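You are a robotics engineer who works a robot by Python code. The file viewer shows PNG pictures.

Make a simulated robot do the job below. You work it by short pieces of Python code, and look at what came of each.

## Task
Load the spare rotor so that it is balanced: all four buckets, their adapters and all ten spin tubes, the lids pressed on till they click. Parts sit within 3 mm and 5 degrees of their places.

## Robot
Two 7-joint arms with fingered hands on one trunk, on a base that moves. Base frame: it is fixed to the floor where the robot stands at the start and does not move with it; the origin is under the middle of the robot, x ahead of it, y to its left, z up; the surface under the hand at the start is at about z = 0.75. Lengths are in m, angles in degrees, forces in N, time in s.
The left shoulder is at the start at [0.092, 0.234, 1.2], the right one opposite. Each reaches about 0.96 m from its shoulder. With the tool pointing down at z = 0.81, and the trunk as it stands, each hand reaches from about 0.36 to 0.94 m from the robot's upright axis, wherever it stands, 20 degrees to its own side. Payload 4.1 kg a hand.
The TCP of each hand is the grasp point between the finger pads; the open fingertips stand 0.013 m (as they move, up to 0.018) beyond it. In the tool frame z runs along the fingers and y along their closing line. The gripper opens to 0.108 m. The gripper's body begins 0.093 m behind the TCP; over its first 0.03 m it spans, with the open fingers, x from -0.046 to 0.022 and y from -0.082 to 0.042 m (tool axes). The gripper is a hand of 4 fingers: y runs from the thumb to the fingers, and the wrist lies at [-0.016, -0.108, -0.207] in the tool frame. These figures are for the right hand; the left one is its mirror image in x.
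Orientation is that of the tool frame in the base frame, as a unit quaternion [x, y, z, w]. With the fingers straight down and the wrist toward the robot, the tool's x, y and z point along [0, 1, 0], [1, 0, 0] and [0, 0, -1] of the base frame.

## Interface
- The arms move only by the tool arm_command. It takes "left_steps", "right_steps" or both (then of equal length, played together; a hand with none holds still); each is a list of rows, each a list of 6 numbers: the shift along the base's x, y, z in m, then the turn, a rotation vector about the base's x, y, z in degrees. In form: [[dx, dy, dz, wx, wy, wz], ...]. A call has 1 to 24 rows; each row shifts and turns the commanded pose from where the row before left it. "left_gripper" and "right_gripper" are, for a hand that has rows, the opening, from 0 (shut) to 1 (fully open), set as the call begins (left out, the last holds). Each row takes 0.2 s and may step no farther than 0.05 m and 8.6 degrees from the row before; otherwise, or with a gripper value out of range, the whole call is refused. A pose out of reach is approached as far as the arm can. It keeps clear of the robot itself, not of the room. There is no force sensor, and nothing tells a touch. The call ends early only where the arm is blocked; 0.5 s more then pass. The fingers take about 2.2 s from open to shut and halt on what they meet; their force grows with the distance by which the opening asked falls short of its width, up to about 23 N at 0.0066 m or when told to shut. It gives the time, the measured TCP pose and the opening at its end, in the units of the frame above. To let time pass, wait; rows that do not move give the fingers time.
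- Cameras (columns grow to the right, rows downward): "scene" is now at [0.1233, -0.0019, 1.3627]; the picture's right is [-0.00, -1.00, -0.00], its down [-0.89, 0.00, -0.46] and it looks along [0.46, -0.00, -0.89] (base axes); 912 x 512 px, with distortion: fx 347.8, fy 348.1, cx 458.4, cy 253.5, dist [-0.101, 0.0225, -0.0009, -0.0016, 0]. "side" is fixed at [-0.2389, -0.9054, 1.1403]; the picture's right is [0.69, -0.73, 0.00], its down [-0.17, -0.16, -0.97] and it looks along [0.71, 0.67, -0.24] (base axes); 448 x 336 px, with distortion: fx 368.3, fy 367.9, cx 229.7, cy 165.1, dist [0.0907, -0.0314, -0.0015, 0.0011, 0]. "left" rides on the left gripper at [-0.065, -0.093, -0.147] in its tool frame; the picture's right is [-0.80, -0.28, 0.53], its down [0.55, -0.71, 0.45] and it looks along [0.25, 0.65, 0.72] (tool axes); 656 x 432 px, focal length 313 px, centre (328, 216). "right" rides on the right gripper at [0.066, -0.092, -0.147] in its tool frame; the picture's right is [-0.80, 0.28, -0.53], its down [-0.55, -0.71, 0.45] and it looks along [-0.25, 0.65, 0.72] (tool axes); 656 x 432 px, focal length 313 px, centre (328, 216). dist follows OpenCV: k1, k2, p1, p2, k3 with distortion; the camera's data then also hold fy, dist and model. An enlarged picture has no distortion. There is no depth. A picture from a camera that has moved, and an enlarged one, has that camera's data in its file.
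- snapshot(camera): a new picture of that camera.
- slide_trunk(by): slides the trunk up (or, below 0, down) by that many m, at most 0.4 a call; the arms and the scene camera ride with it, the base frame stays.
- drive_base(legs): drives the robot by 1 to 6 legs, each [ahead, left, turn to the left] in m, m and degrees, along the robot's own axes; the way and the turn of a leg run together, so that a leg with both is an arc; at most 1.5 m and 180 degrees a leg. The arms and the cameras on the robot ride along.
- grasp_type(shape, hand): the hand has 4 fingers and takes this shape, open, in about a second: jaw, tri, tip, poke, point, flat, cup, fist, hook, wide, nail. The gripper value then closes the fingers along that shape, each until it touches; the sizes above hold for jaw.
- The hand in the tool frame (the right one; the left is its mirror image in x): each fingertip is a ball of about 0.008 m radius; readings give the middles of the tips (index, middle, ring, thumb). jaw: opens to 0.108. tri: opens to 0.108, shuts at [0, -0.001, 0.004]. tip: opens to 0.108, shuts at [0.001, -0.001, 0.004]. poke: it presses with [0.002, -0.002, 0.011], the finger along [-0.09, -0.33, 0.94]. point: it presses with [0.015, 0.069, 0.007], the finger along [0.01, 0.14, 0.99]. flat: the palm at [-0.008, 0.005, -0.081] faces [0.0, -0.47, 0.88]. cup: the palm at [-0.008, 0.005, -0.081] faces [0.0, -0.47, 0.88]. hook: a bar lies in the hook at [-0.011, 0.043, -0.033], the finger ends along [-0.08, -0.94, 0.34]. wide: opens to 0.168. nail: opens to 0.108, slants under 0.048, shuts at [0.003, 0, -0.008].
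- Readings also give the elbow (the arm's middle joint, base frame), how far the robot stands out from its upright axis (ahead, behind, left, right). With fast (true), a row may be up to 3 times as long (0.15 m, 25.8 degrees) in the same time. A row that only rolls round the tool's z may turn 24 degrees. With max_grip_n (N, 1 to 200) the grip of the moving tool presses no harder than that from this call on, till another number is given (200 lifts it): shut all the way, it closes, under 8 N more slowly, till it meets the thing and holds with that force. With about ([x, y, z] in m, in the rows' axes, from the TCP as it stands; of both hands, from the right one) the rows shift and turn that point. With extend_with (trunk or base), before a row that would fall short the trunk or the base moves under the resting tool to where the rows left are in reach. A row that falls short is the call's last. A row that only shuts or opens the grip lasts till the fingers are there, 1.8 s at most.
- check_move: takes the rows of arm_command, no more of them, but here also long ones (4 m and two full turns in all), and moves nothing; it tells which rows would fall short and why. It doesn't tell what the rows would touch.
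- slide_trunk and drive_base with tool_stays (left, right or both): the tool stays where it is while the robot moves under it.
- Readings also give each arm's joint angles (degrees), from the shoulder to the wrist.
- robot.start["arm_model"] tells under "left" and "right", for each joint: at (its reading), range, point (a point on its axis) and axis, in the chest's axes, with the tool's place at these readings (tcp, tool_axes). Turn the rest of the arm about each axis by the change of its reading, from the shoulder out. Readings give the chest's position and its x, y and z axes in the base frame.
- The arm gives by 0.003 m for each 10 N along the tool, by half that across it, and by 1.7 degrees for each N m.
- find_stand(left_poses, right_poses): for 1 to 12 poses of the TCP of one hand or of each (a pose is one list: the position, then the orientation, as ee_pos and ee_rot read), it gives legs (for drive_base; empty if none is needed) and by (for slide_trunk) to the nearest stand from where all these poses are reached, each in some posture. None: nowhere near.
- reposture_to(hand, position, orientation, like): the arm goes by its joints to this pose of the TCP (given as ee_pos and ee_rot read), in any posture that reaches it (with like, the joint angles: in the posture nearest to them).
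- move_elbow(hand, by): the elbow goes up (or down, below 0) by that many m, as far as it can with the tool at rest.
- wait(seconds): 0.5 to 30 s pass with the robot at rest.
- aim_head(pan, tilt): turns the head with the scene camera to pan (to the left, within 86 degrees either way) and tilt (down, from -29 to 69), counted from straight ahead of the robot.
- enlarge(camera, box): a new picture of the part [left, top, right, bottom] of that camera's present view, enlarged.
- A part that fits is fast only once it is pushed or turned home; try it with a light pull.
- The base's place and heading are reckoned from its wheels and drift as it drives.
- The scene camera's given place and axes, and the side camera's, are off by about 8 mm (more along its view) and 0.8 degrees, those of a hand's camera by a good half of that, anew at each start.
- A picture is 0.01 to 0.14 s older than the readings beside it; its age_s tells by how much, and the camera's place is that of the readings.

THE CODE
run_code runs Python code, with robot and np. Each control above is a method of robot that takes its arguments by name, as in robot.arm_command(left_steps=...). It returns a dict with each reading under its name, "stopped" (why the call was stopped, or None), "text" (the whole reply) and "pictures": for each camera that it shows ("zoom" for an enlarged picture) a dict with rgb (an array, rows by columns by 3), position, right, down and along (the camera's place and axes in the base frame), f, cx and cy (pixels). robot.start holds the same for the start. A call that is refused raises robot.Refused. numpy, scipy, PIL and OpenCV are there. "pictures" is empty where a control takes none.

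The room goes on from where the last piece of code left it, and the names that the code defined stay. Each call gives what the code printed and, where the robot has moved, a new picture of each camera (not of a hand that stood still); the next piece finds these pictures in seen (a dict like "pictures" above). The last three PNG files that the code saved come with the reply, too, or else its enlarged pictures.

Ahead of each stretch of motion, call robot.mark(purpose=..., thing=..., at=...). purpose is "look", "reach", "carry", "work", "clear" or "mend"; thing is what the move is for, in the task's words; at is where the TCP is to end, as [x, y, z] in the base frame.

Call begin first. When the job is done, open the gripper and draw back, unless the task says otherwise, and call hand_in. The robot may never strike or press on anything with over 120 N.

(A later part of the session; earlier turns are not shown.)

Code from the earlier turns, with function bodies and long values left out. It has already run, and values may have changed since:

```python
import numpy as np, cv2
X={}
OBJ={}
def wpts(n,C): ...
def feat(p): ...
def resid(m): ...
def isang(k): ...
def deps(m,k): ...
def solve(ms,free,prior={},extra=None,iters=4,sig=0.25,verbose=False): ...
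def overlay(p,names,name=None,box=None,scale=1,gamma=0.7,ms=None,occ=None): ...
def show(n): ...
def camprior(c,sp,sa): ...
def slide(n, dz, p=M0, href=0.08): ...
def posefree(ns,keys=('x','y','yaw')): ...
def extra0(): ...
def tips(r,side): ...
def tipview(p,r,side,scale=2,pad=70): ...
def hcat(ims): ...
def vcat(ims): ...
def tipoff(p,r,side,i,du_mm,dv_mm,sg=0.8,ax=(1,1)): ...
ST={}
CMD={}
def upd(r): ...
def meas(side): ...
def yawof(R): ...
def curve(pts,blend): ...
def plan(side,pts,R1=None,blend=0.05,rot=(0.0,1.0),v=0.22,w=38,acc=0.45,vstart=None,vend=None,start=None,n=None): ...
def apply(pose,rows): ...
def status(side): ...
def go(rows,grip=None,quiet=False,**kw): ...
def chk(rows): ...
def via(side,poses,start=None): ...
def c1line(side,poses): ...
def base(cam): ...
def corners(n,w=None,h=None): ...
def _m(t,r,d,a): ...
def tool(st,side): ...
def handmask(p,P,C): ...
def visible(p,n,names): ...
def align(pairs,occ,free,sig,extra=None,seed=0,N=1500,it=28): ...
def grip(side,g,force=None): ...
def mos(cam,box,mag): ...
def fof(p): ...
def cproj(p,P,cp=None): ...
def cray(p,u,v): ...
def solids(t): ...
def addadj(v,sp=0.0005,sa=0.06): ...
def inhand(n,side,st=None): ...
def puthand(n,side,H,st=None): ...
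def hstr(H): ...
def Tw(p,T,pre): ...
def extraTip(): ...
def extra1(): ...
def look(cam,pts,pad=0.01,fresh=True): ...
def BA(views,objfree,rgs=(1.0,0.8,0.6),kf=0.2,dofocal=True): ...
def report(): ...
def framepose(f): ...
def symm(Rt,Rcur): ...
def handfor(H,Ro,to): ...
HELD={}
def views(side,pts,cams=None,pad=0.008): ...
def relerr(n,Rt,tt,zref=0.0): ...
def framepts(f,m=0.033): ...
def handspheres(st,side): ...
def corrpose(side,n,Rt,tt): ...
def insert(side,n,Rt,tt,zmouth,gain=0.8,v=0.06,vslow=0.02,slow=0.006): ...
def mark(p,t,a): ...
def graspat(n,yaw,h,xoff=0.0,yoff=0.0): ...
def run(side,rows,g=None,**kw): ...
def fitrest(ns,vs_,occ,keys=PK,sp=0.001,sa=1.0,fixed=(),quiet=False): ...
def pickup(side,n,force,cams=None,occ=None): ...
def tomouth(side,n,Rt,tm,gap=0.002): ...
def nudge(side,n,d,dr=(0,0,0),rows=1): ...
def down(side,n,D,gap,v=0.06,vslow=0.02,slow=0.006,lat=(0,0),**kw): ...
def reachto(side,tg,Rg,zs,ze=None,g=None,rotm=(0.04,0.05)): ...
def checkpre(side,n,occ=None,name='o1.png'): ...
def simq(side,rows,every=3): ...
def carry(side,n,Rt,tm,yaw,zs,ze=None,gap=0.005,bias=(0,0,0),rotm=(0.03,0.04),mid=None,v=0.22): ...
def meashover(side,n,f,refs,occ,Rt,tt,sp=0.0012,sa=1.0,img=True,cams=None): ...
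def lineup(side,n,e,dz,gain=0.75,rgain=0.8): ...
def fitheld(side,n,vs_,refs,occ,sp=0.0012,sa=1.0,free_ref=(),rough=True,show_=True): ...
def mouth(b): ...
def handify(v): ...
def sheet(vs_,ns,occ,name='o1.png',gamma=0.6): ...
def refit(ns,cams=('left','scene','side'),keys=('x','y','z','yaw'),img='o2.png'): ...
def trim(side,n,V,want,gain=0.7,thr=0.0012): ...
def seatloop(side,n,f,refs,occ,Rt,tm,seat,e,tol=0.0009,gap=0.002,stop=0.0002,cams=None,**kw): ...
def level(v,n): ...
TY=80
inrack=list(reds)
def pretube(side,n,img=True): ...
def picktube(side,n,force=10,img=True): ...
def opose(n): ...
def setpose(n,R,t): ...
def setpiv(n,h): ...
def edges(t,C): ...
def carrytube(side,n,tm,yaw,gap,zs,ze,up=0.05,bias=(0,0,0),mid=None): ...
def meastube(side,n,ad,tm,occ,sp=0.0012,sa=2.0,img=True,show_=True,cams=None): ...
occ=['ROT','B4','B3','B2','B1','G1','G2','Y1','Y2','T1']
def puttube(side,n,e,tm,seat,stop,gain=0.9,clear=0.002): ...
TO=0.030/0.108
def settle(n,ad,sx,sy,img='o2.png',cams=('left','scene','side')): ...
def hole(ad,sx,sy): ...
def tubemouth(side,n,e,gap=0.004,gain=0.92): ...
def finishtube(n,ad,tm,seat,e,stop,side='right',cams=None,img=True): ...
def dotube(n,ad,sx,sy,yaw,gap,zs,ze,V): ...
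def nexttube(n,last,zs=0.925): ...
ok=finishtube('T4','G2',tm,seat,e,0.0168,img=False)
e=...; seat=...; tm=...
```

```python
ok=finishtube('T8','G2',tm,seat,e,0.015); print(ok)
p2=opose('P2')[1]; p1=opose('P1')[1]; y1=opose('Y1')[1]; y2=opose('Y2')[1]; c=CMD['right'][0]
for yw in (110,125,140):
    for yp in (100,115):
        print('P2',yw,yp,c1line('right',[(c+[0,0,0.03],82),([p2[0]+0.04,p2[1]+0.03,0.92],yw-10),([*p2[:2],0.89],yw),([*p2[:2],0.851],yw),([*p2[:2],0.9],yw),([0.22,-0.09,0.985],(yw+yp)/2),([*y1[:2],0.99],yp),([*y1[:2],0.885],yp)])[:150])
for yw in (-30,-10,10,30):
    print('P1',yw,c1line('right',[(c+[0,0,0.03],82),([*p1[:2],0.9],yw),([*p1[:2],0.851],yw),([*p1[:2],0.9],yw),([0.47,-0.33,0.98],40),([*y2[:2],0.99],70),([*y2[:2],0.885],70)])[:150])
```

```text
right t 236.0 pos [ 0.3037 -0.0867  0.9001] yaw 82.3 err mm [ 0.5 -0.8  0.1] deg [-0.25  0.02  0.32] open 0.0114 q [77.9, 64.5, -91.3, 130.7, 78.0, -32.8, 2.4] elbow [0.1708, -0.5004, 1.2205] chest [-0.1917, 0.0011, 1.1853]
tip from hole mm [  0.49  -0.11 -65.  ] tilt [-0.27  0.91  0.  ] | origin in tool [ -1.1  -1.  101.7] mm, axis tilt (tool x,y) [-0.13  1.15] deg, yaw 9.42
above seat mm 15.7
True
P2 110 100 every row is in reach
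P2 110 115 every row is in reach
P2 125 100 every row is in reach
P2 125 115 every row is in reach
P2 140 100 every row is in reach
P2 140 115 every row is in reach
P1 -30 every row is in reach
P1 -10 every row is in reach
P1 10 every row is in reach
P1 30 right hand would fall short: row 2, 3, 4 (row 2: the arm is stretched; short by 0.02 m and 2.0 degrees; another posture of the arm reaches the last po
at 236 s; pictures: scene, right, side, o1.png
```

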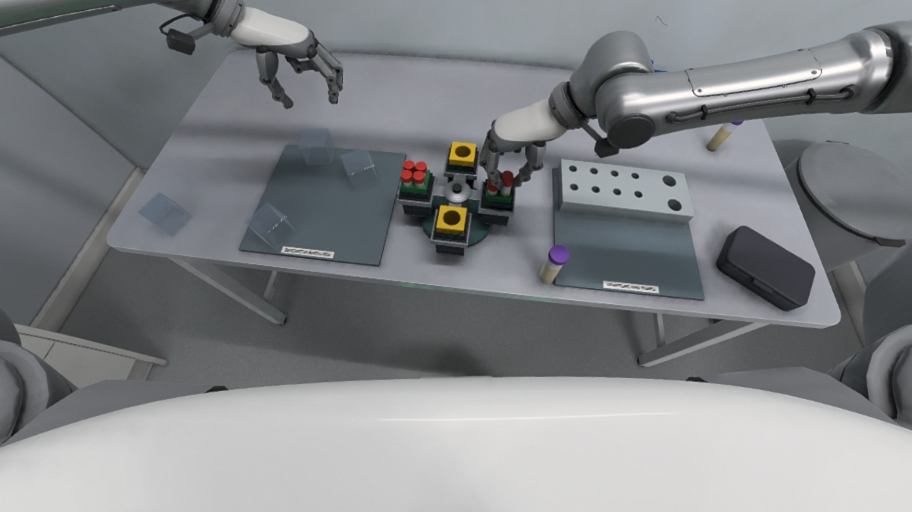

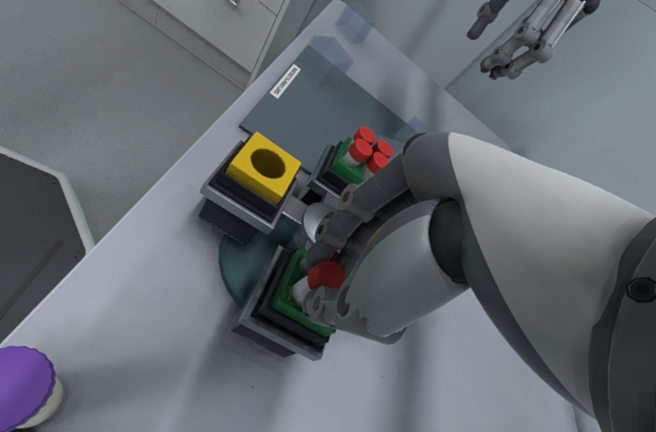

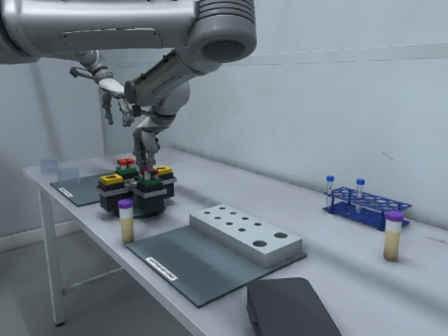

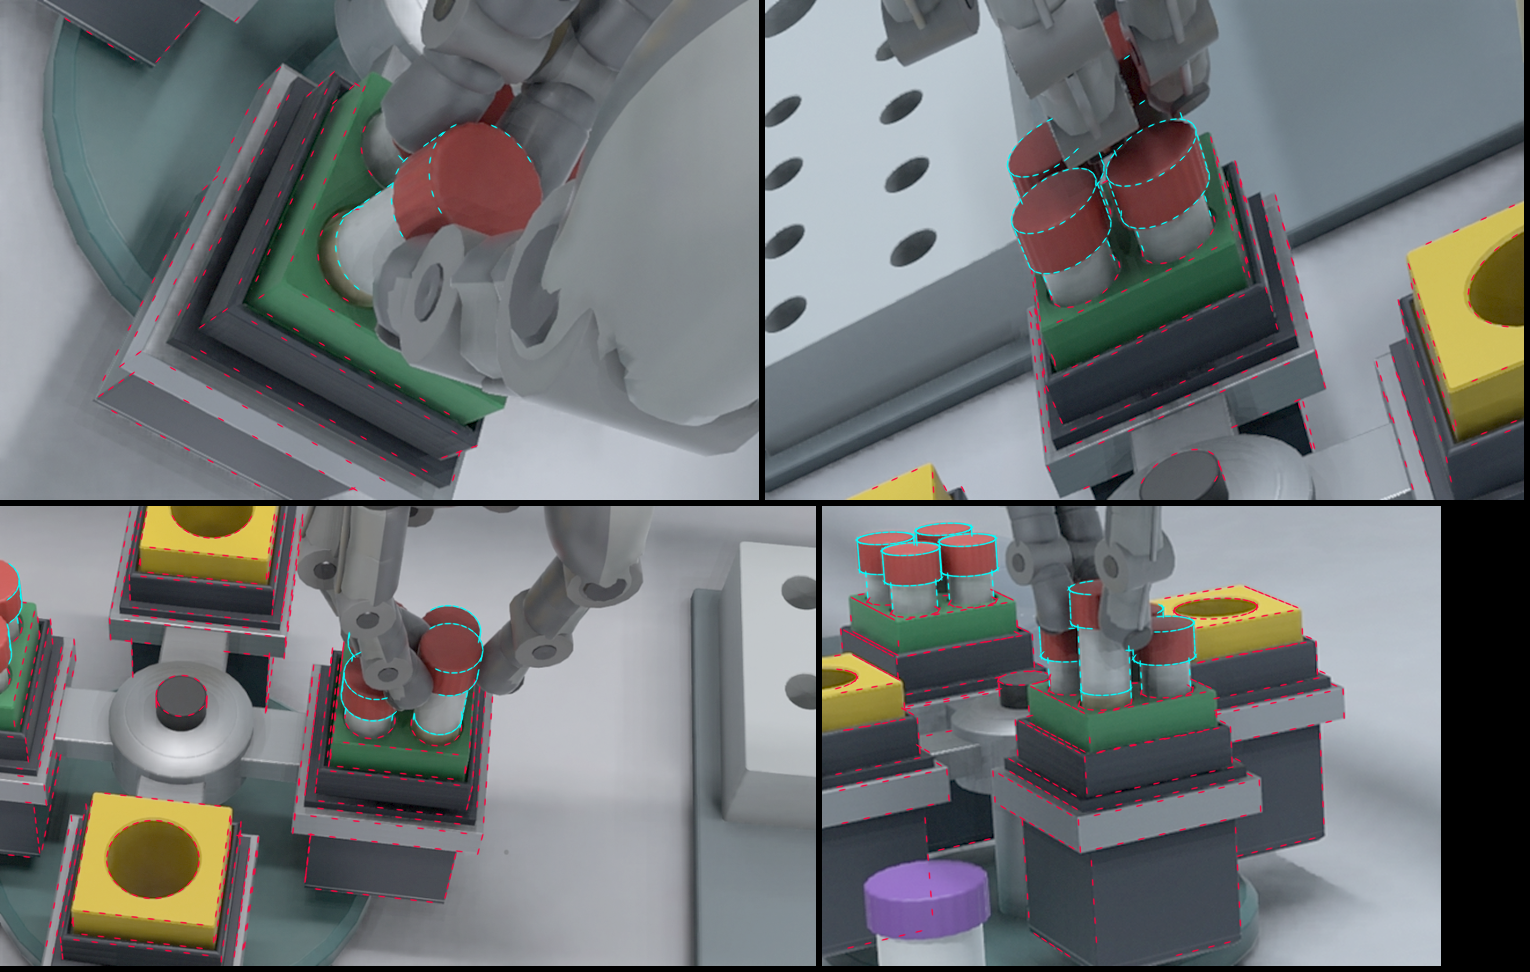

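```python
mark('clear','red spin tube 8 in its hole',CMD['right'][0]+[0,0,0.03])
grip('right',TO)
tg,Rg=graspat('P2',120,0.1020,-0.0005,0.0)
mark('reach','purple spin tube (near)',tg)
p0=CMD['right'][0]
rows=plan('right',[[p0[0],p0[1],0.925],[tg[0],tg[1],0.915],tg+[0,0,0.022]],Rg,blend=[(0.016,0.05),(0.05,0.03)],rot=('m',0.01,0.03),vend=(0.06,0.01),vstart=(0.08,0.01))
simq('right',rows); run('right',rows,0.052/0.108)
settle('T8','G2',-1,-1)
def prefree(side,n,img=True):
    V=[look(side,np.vstack([corners(n),tips(ST,side)[[0,1,3]]]),0.008)]+[look(c,np.vstack([corners(n),tips(ST,side)[[0,1,3]]]),0.008) for c in('scene','side')]
    a=addadj(V[0],0.001,0.1); align([(V[0],n)],[n],a[:3],[0.0012]*3); d=np.array([X[k] for k in a[:3]])
    p,R=meas(side); Ro,t=opose(n); print('adj',(d*1e3).round(2),'true in-hand',hstr((R.T@Ro,R.T@(t-p-d))))
    if img: sheet(V,[n],[n])
    return V,d
V,d=prefree('right','P2')
```

```text
t 237.7 open 0.0331 [[0.0087, 0.0231, 0.0031], [-0.0105, 0.0245, 0.0034], [-0.0271, -0.0074, -0.0598], [-0.0008, -0.0237, 0.003]] [ 0.3031 -0.0874  0.9004]
0 [ 0.3031 -0.0859  0.9097] [ 79.  64. -91. 130.  81. -33.   1.] 0.0
3 [ 0.2504 -0.1241  0.9205] [ 81.  70. -90. 134. 104. -37. -31.] 0.0
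6 [ 0.1889 -0.1686  0.8998] [ 78.  74. -89. 138. 114. -46. -57.] 0.0
8 [ 0.1856 -0.171   0.8736] [ 75.  73. -91. 137. 110. -45. -57.] 0.0001
right t 240.0 pos [ 0.1882 -0.17    0.8743] yaw 119.9 err mm [2.6 1.  0.7] deg [ 0.11  0.03 -0.09] open 0.0522 q [74.5, 73.9, -90.4, 138.4, 108.7, -44.3, -55.9] elbow [0.126, -0.5411, 1.2324] chest [-0.1924, 0.001, 1.1872]
settled:  {'T3': [0.2, 0.3, -0.1], 'T7': [-0.5, 0.1, -0.2], 'T4': [-0.3, -0.5, -0.3], 'T8': [-0.0, -0.8, -0.3]} G2 x=0.3169 y=-0.0754 z=0.7790 rx=0.00 ry=0.00 yaw=-7.92
adj [ 0.36 -0.97 -0.39] true in-hand origin in tool [  2.1   1.2 124.3] mm, axis tilt (tool x,y) [-0.03  0.11] deg, yaw -29.76
at 240 s; pictures: scene, right, side, o2.png, o1.png
```

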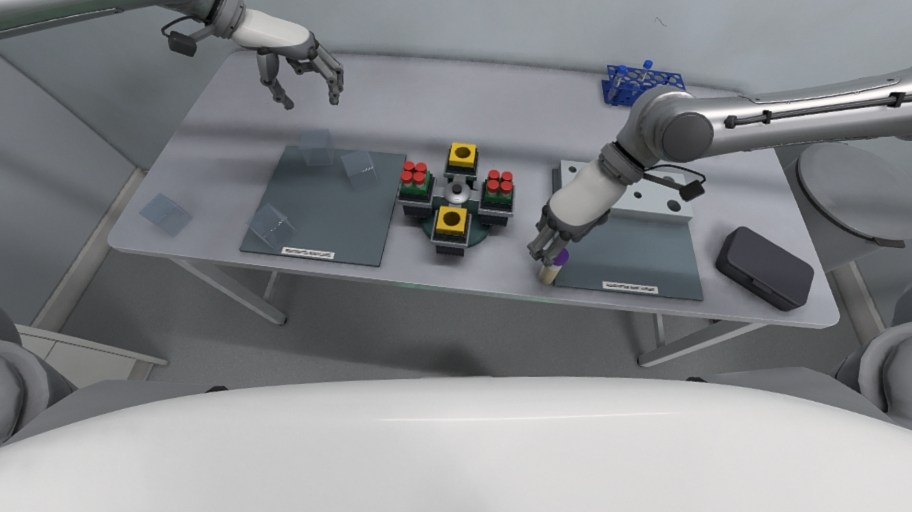

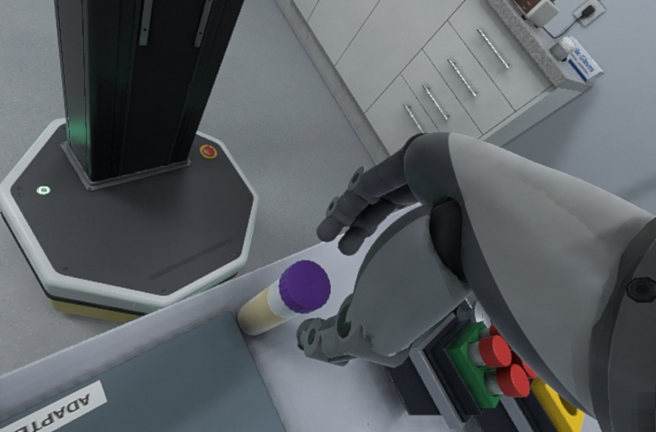

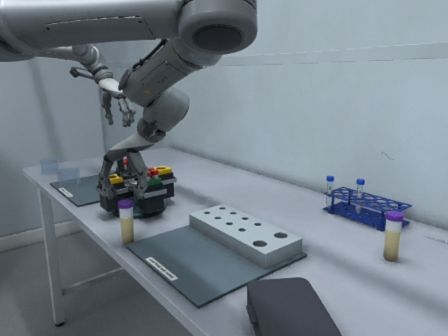

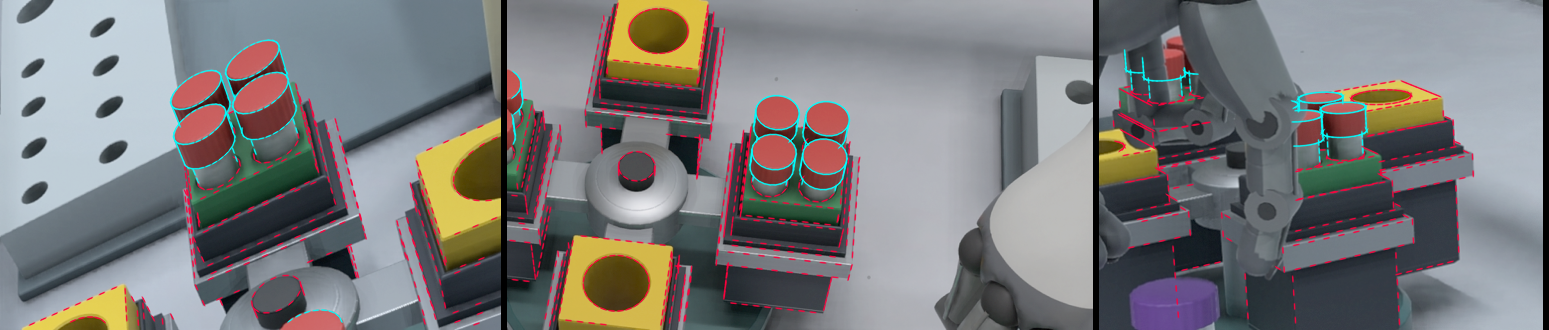

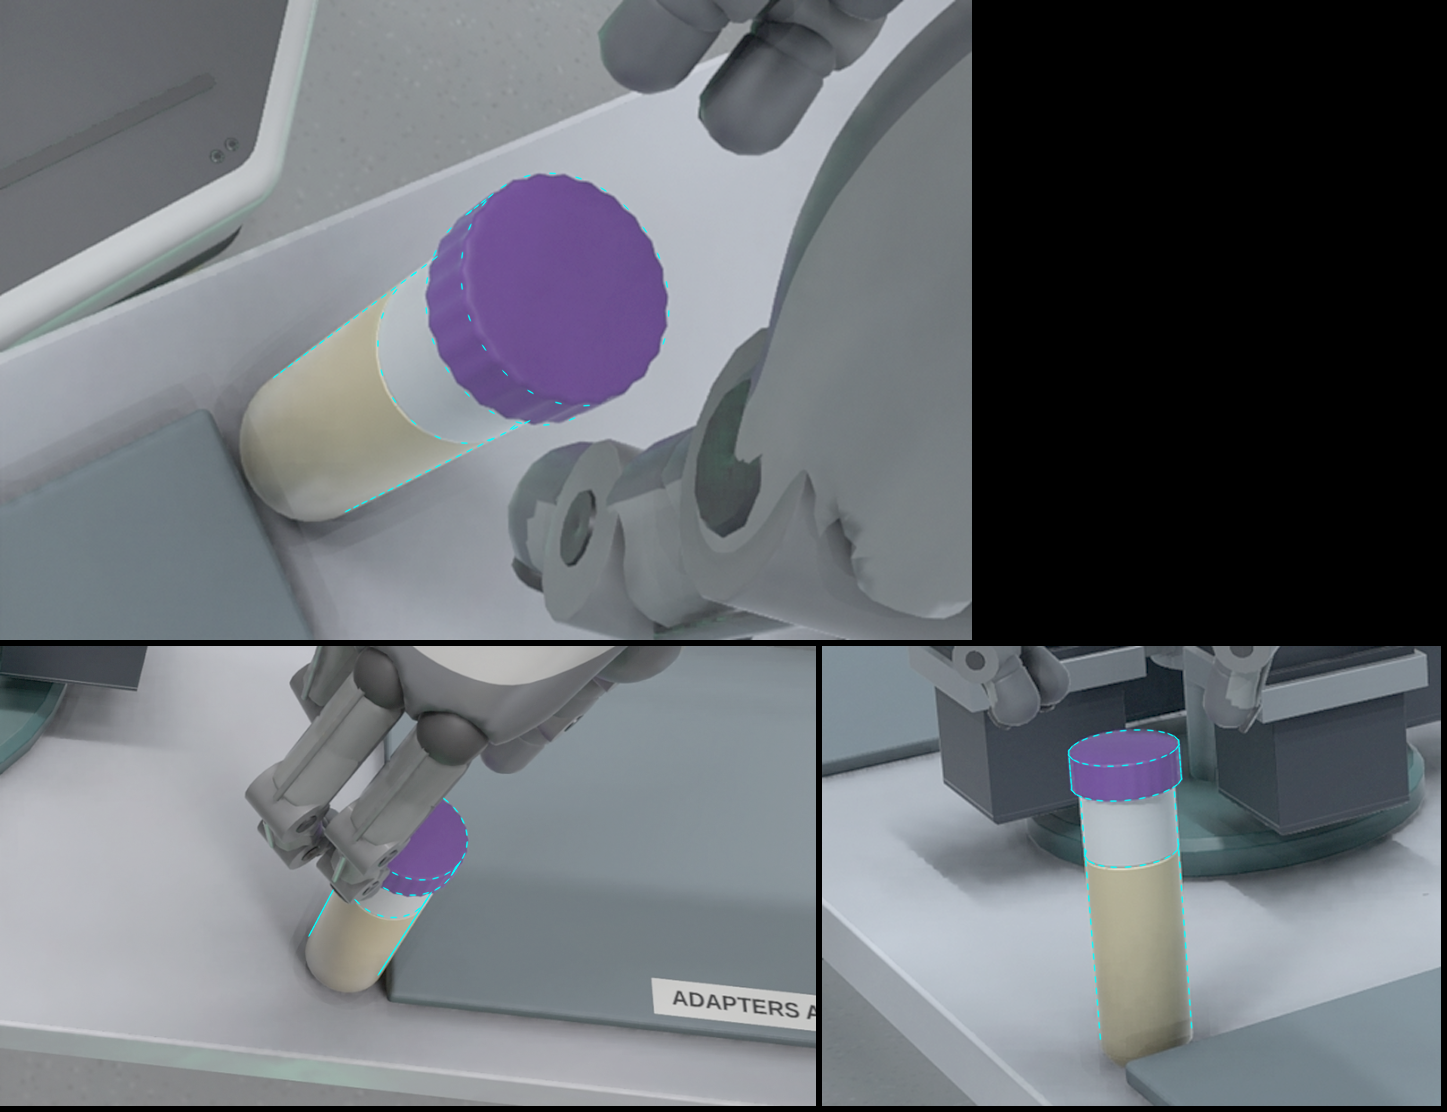

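```python
import inspect
print(CMD['right'][0], tg, meas('right')[0], ST['right_opening'], ST['right_fingertips'])
print(show('P2'), show('P1'), show('Y1'), show('Y2'))
print(occ)
print(OBJ)
print({k:round(v,5) for k,v in X.items() if not any(k.startswith(n+'.') for n in OBJ) and not k.startswith('adj') and not k.startswith('a')})
V,d=prefree('right','P2')
```

```text
[ 0.1856 -0.171   0.8736] [ 0.1856 -0.171   0.8516] [ 0.1882 -0.17    0.8743] 0.0522 [[0.009, 0.0335, 0.005], [-0.0094, 0.034, 0.0037], [-0.0271, -0.0074, -0.0598], [-0.0025, -0.034, 0.0031]]
P2 x=0.1861 y=-0.1707 z=0.7496 rx=0.00 ry=0.00 yaw=0.14 P1 x=0.5368 y=-0.6485 z=0.7496 rx=0.00 ry=0.00 yaw=0.14 Y1 x=0.2511 y=0.0100 z=0.7787 rx=0.00 ry=0.00 yaw=-7.95 Y2 x=0.4024 y=-0.0113 z=0.7787 rx=0.00 ry=0.00 yaw=-8.30
['ROT', 'B4', 'B3', 'B2', 'B1', 'G1', 'G2', 'Y1', 'Y2', 'T1', 'T5', 'T2', 'T6', 'T3', 'T7', 'T4', 'T8']
{'B1': 'bucket', 'B2': 'bucket', 'B3': 'bucket', 'B4': 'bucket', 'L1': 'lid', 'L2': 'lid', 'L3': 'lid', 'L4': 'lid', 'G1': 'green', 'G2': 'green', 'Y1': 'yellow', 'Y2': 'yellow', 'ROT': 'rotor', 'P1': 'purple', 'P2': 'purple', 'T1': 'red', 'T2': 'red', 'T3': 'red', 'T4': 'red', 'T5': 'red', 'T6': 'red', 'T7': 'red', 'T8': 'red', 'RACK': 'rack', 'MATL': 'matL', 'B4o': 'bucket'}
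{'table': np.float64(0.74961), 'mat:h': np.float64(0.00812), 'bucket:w': np.float64(0.05275), 'bucket:wi': np.float64(0.04723), 'bucket:h': np.float64(0.07588), 'bucket:wf': np.float64(0.05969), 'bucket:zf0': np.float64(0.0581), 'bucket:zf1': np.float64(0.06257), 'green:r': np.float64(0.00845), 'green:s': np.float64(0.01125), 'yellow:r': np.float64(0.01497), 'lid:w': np.float64(0.05937), 'lid:h': np.float64(0.0544), 'rotor:R': np.float64(0.0771), 'rotor:wo': np.float64(0.0656), 'rotor:wi': np.float64(0.05438), 'rotor:z1': np.float64(0.08304), 'rotor:z0': np.float64(0.07159), 'rotor:rk': np.float64(0.00886), 'rotor:zk': np.float64(0.09973), 'red:rc': np.float64(0.01009), 'red:hc': np.float64(0.0114), 'red:h': np.float64(0.10336), 'red:r': np.float64(0.00797), 'purple:rc': np.float64(0.01669), 'purple:hc': np.float64(0.01145), 'purple:h': np.float64(0.10336), 'purple:r': np.float64(0.01426), 'rack:h': np.float64(0.03382), 'rack:w': np.float64(0.11506), 'rack:l': np.float64(0.28033), 'rack:rh': np.float64(0.01519), 'rack:hx': np.float64(0.03014), 'rack:hy': np.float64(-0.10005), 'matL:w': np.float64(0.28863), 'matL:l': np.float64(0.29925), 'cam_side.x': np.float64(0.00446), 'cam_side.y': np.float64(-0.00429), 'cam_side.z': np.float64(-0.00615), 'cam_side.rx': np.float64(-0.38117), 'cam_side.ry': np.float64(-0.4229), 'cam_side.rz': np.float64(0.14399), 'cam_scene.x': np.float64(-0.00108), 'cam_scene.y': np.float64(0.00124), 'cam_scene.z': np.float64(-0.00088), 'cam_scene.rx': np.float64(-0.20858), 'cam_scene.ry': np.float64(0.45253), 'cam_scene.rz': np.float64(0.46473), 'cam_right.x': np.float64(-0.00082), 'cam_right.y': np.float64(-0.00077), 'cam_right.z': np.float64(-0.00509), 'cam_right.rx': np.float64(0.03044), 'cam_right.ry': np.float64(0.20254), 'cam_right.rz': np.float64(0.56113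), 'cam_left.x': np.float64(0.00282), 'cam_left.y': np.float64(0.00229), 'cam_left.z': np.float64(0.00998), 'cam_left.rx': np.float64(0.16277), 'cam_left.ry': np.float64(0.07051), 'cam_left.rz': np.float64(-0.41368), 'bucket:hi': np.float64(0.07518), 'pre.x': np.float64(0.00476), 'pre.y': np.float64(0.00256), 'pre.z': 0.0, 'pre.rx': 0.0, 'pre.ry': 0.0, 'pre.rz': np.float64(0.14537), 'cam_side.f': 0.0, 'cam_scene.f': 0.0, 'cam_right.f': 0.0, 'cam_left.f': 0.0, 'red:lv': 0.069, 'purple:lv': 0.069}
adj [ 0.36 -0.97 -0.39] true in-hand origin in tool [  2.1   1.2 124.3] mm, axis tilt (tool x,y) [-0.03  0.11] deg, yaw -29.76
at 240 s; pictures: o1.png
```

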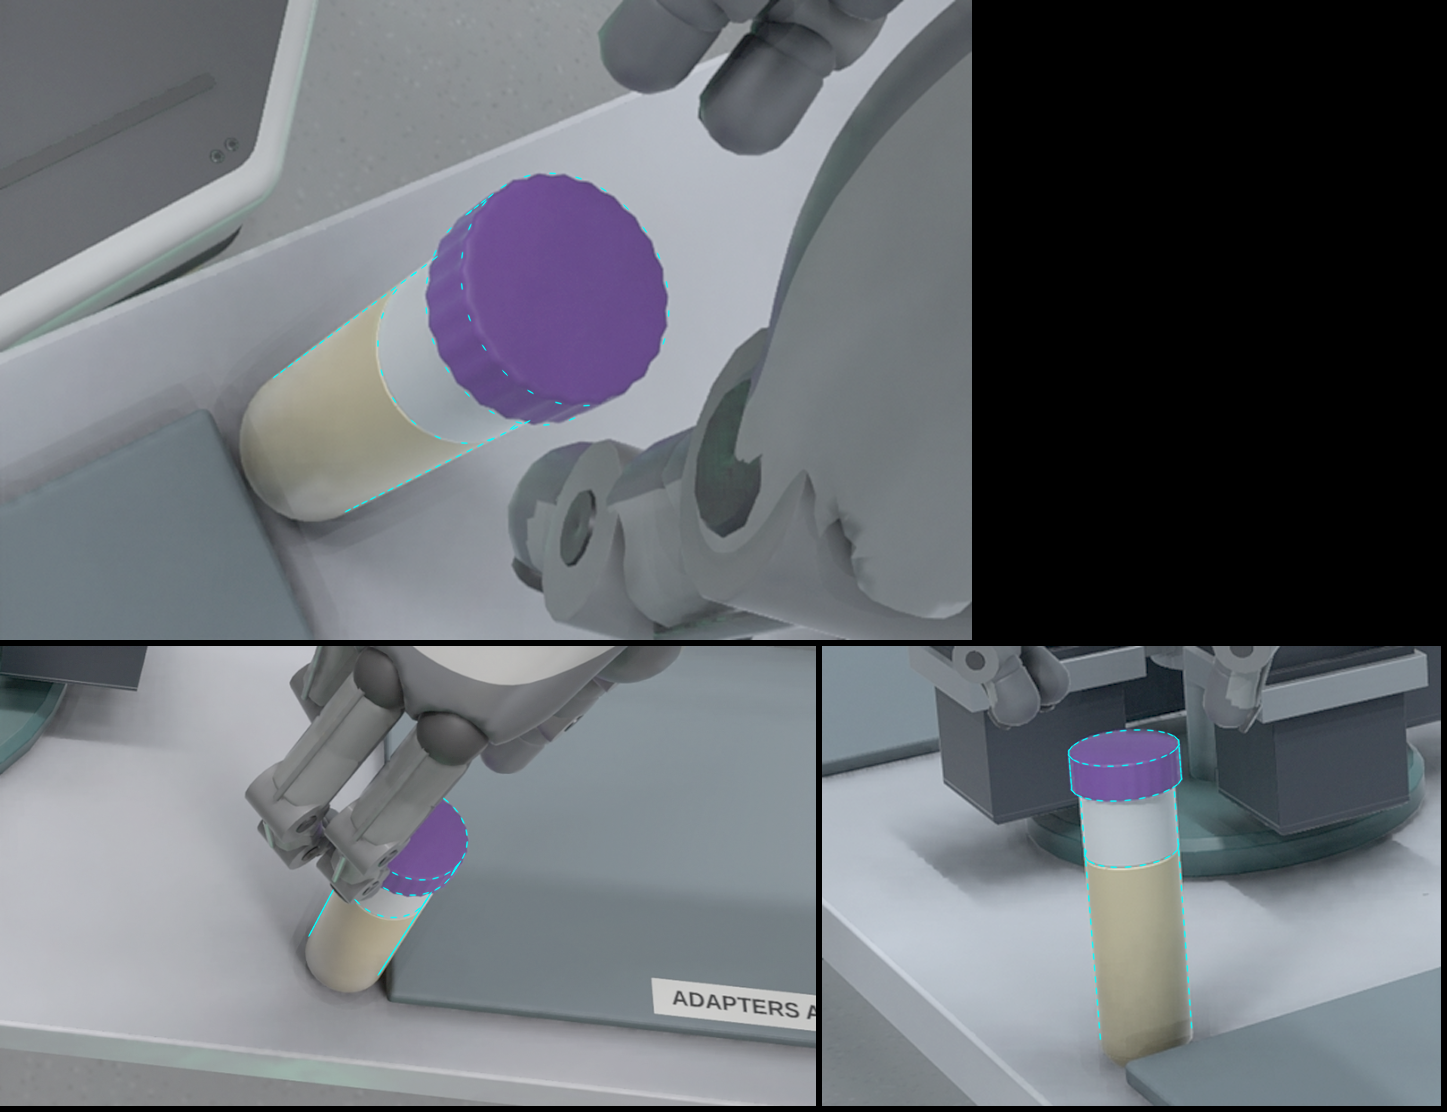

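```python
p,R=meas('right'); t=opose('P2')[1]
err=R@(R.T@(t-p-d)-np.array([-0.0003,0.0008,0.102])); print(err*1e3)
pc,Rc=CMD['right']
dz=-(pc[2]-0.8514)
lat=np.r_[err[:2]*0.75,0]
rows=np.array([np.r_[lat*0.6+[0,0,dz*0.3],0,0,0],np.r_[lat*0.4+[0,0,dz*0.42],0,0,0],np.r_[0,0,dz*0.28,0,0,0]])
run('right',rows)
print(meas('right')[0],CMD['right'][0])
V,d=prefree('right','P2')
```

```text
[ -2.3047  -0.788  -22.307 ]
right t 241.0 pos [ 0.1854 -0.1717  0.8501] yaw 119.9 err mm [ 1.5 -0.1 -1.3] deg [-0.    0.   -0.09] open 0.0522 q [71.9, 72.5, -91.8, 137.6, 105.0, -42.9, -55.7] elbow [0.1289, -0.5376, 1.2192] chest [-0.1923, 0.0009, 1.1871]
[ 0.1854 -0.1717  0.8501] [ 0.1839 -0.1716  0.8514]
adj [ 0.28  1.05 -0.18] true in-hand origin in tool [ -0.3  -0.3 100.3] mm, axis tilt (tool x,y) [0. 0.] deg, yaw -29.76
at 241 s; pictures: scene, right, side, o1.png
```

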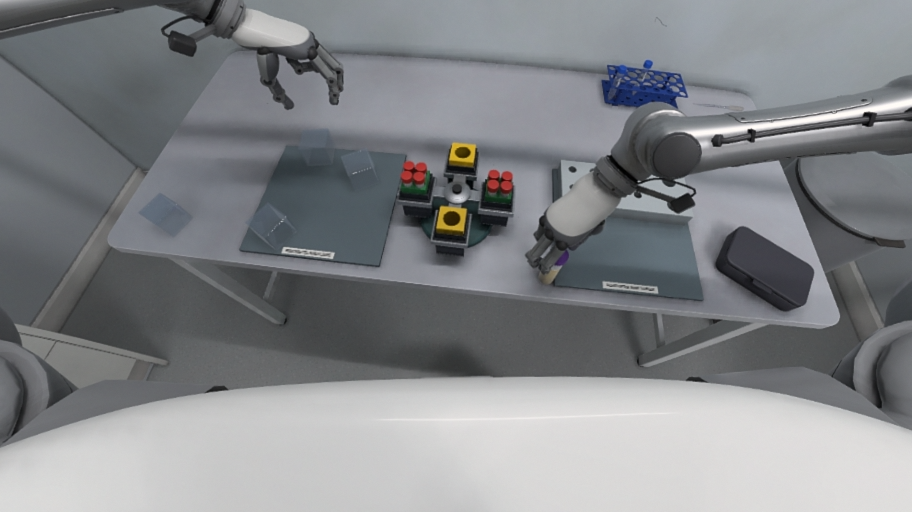

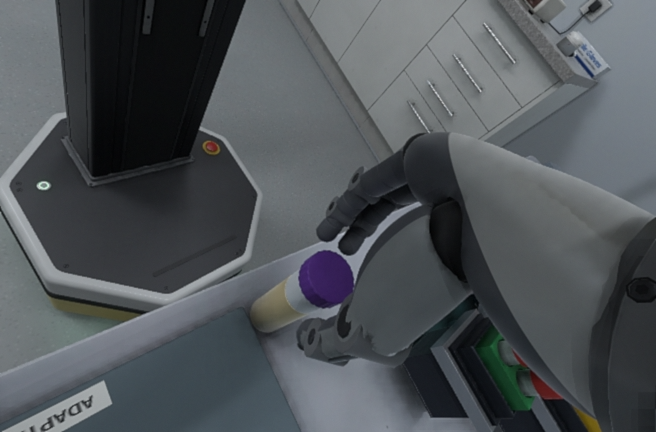

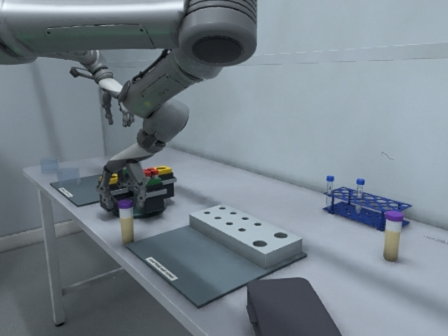

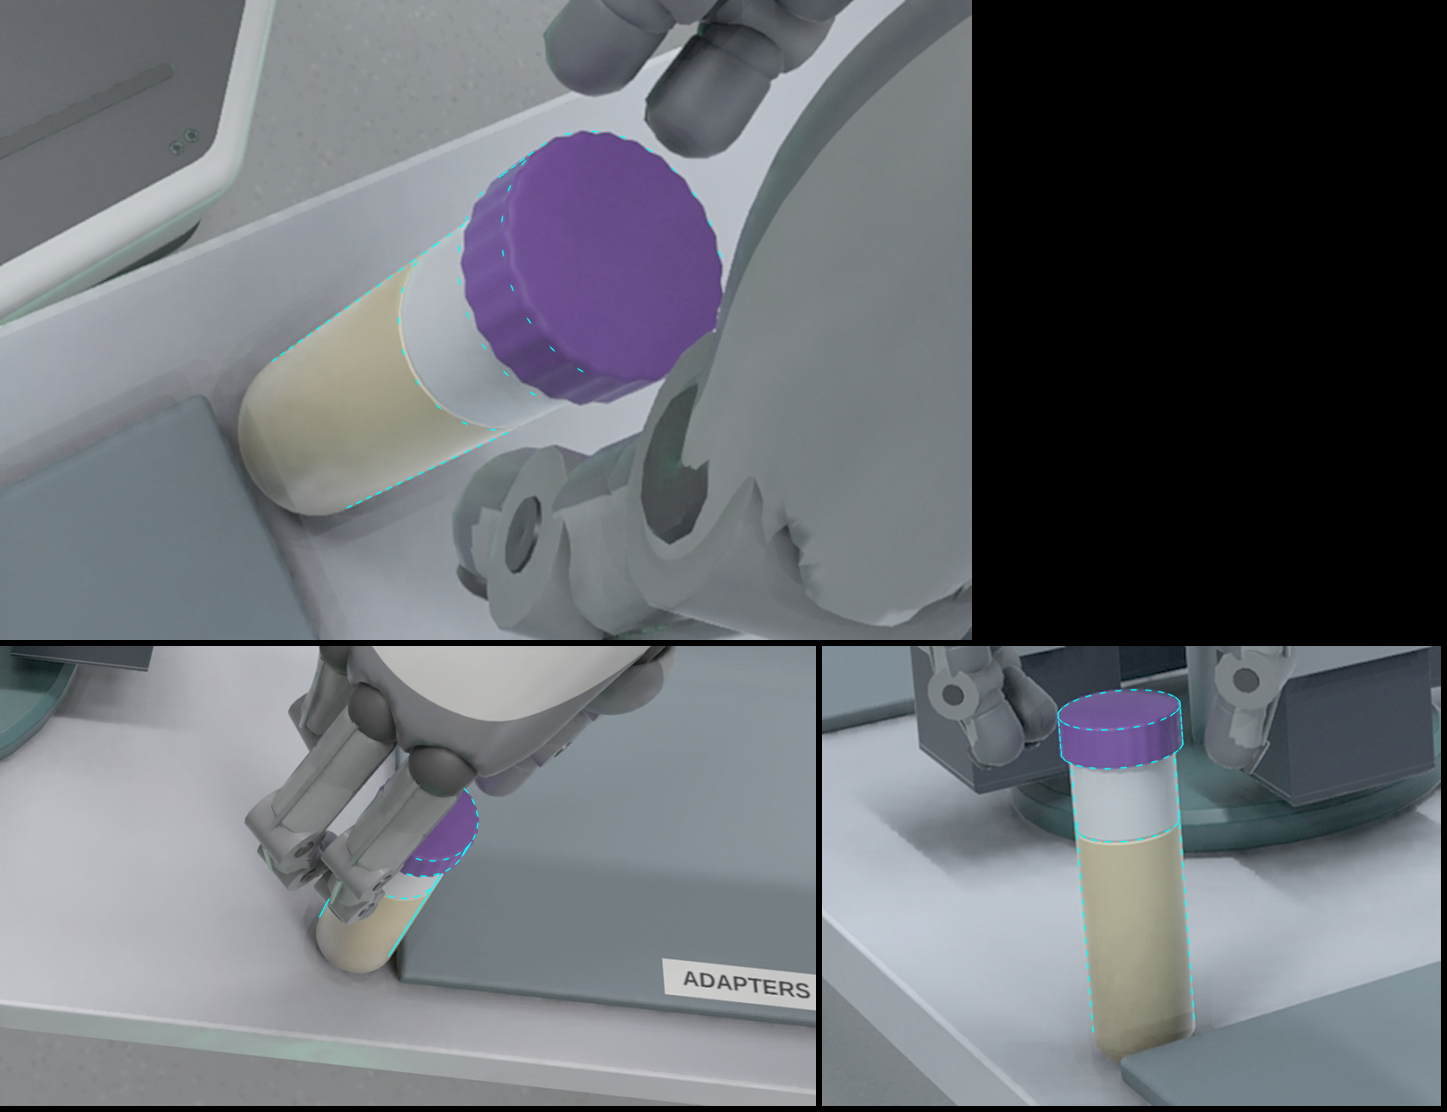

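```python
def pickfree(side,n,force=10,img=True,refs=(),oc=None):
    grip(side,0,force)
    V=views(side,np.vstack([corners(n),tips(ST,side)[[0,1,3]]]),[side,'scene','side'],pad=0.012)
    fitheld(side,n,V,list(refs),oc or [n],sp=0.0008,sa=0.8,show_=img)
    d=np.array([X[V[0]['adj']+'.'+k] for k in 'xyz']); p,R=meas(side); Ro,t=opose(n)
    HELD[side]=(R.T@Ro,R.T@(t-p-d)); print(hstr(HELD[side]))
    if img: sheet(V,[n],oc or [n])
    return V
V=pickfree('right','P2',10)
print(show('P2'))
```

```text
t 242.5 open 0.0268 [[0.0094, 0.0175, 0.0043], [-0.0086, 0.0193, 0.0041], [-0.0263, -0.008, -0.0614], [-0.0022, -0.025, 0.0033]] [ 0.1843 -0.1703  0.8514]
right: P2 n57/64 0.06  adj [ 0.98 -0.58 -0.56 -0.03 -0.04 -0.03]
scene: P2 n49/52 0.13  adj [ 0.02 -0.08 -0.09 -0.01 -0.01 -0.  ]
side: P2 n80/80 0.17  
sd {'x': 0.37, 'y': 0.62, 'z': 0.25, 'rx': 0.15, 'ry': 0.1}
origin in tool [ -0.2  -0.9 101. ] mm, axis tilt (tool x,y) [-0.22 -0.95] deg, yaw -29.87
P2 x=0.1858 y=-0.1716 z=0.7499 rx=0.71 ry=0.66 yaw=0.14
at 243 s; pictures: scene, right, side, o1.png
```

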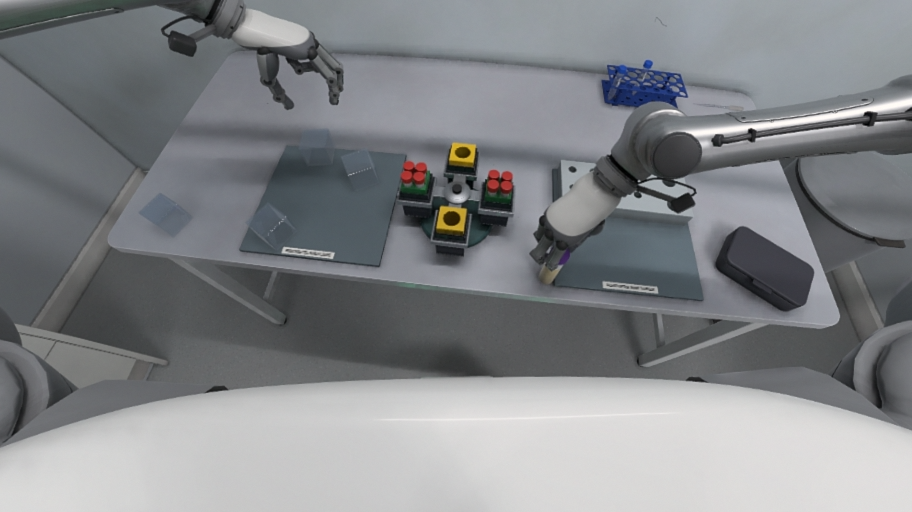

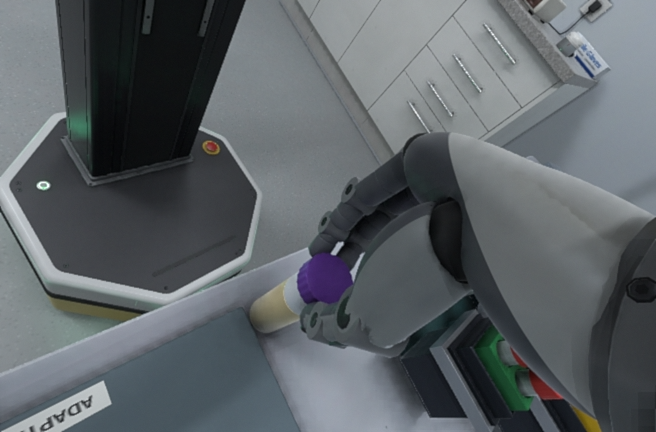

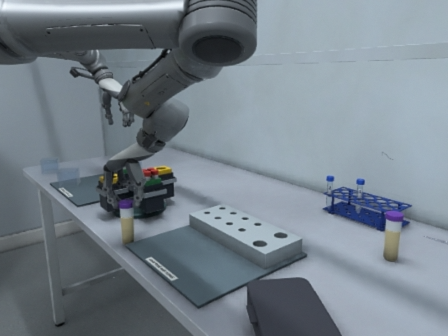

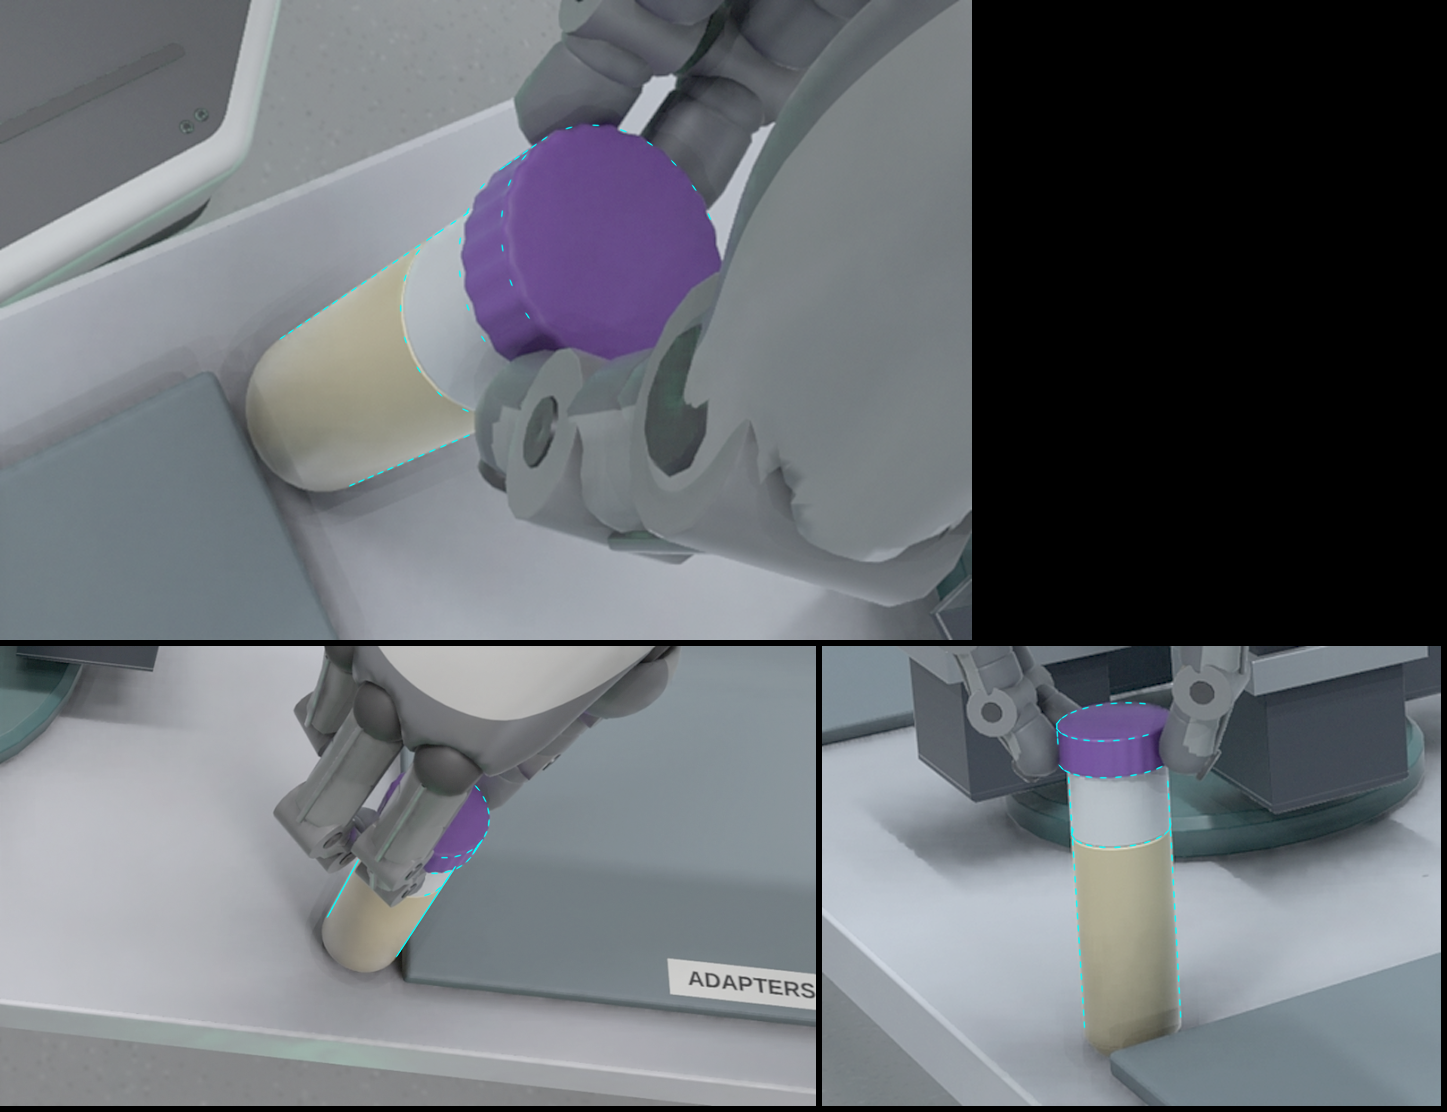

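```python
Rh_,tm,seat=hole('Y1',0,0); print(tm,seat)
H=HELD['right']
mark('carry','purple spin tube into the near yellow adapter',seat+[0,0,H[1][2]])
carrytube('right','P2',tm,108,0.009,0.985,0.992,up=0.03)
occ.append('P2')
V,e=meastube('right','P2','Y1',tm,occ,sa=2.5)
```

```text
[0.2511 0.01   0.8632] [0.2511 0.01   0.7825]
right t 245.2 pos [0.2503 0.0131 0.9745] yaw 108.2 err mm [0.3 1.1 1.4] deg [-0.07 -0.06  0.19] open 0.0251 q [92.9, 52.0, -86.3, 129.7, 104.6, -40.5, -18.6] elbow [0.2277, -0.4095, 1.2747] chest [-0.1925, 0.0011, 1.1801]
[[0.0094, 0.0161, 0.0043], [-0.0099, 0.018, 0.003], [-0.027, -0.0053, -0.0708], [-0.0017, -0.0242, 0.0035]]
right: P2 n53/58 0.18  ROT n48/49 0.12  B3 n40/40 0.19  B2 n100/103 0.14  G1 n11/11 0.19  Y1 n47/47 0.13  T2 n8/9 0.05  adj [ 0.4   0.67 -0.47 -0.07  0.04 -0.04]
left: P2 n21/21 0.11  ROT n187/187 0.29  B4 n100/100 0.24  B3 n103/103 0.17  B2 n115/117 0.23  B1 n104/105 0.26  G1 n39/42 0.24  G2 n42/42 0.34  Y1 n45/45 0.21  Y2 n59/59 0.14  T1 n47/47 0.14  T5 n47/47 0.10  T2 n39/39 0.14  T6 n38/38 0.12  T3 n49/49 0.19  T7 n50/50 0.11  T4 n38/38 0.15  T8 n35/35 0.11  adj [ 0.73  2.6  -1.4  -0.1   0.12 -0.  ]
scene: P2 n69/72 0.12  ROT n129/132 0.18  B4 n111/113 0.11  B3 n80/86 0.14  B2 n80/80 0.12  B1 n31/35 0.15  G1 n30/32 0.17  G2 n48/51 0.14  Y1 n46/47 0.10  Y2 n4/4 0.12  T1 n22/41 0.14  T5 n43/48 0.09  T2 n7/12 0.30  T6 n29/34 0.11  T3 n41/41 0.11  T7 n47/48 0.13  T4 n39/39 0.14  T8 n47/47 0.12  adj [ 0.99  0.35 -0.83 -0.01  0.01 -0.01]
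side: P2 n80/80 0.15  ROT n20/20 0.26  B4 n20/20 0.29  B3 n50/50 0.11  B2 n42/42 0.44  G1 n43/43 0.26  G2 n20/21 0.15  Y1 n53/57 0.21  T1 n27/27 0.21  T5 n38/38 0.21  T2 n51/51 0.21  T6 n51/51 0.15  T3 n12/12 0.08  T7 n39/39 0.18  T8 n35/35 0.25  
sd {'x': 0.12, 'y': 0.12, 'z': 0.1, 'rx': 0.13, 'ry': 0.11}
tip from hole mm [4.79 2.34 9.09] tilt [ 0.14 -2.22  0.  ] | origin in tool [ -4.7  -0.9 102.2] mm, axis tilt (tool x,y) [ 1.94 -0.29] deg, yaw -29.91
at 245 s; pictures: scene, right, side, o1.png
```

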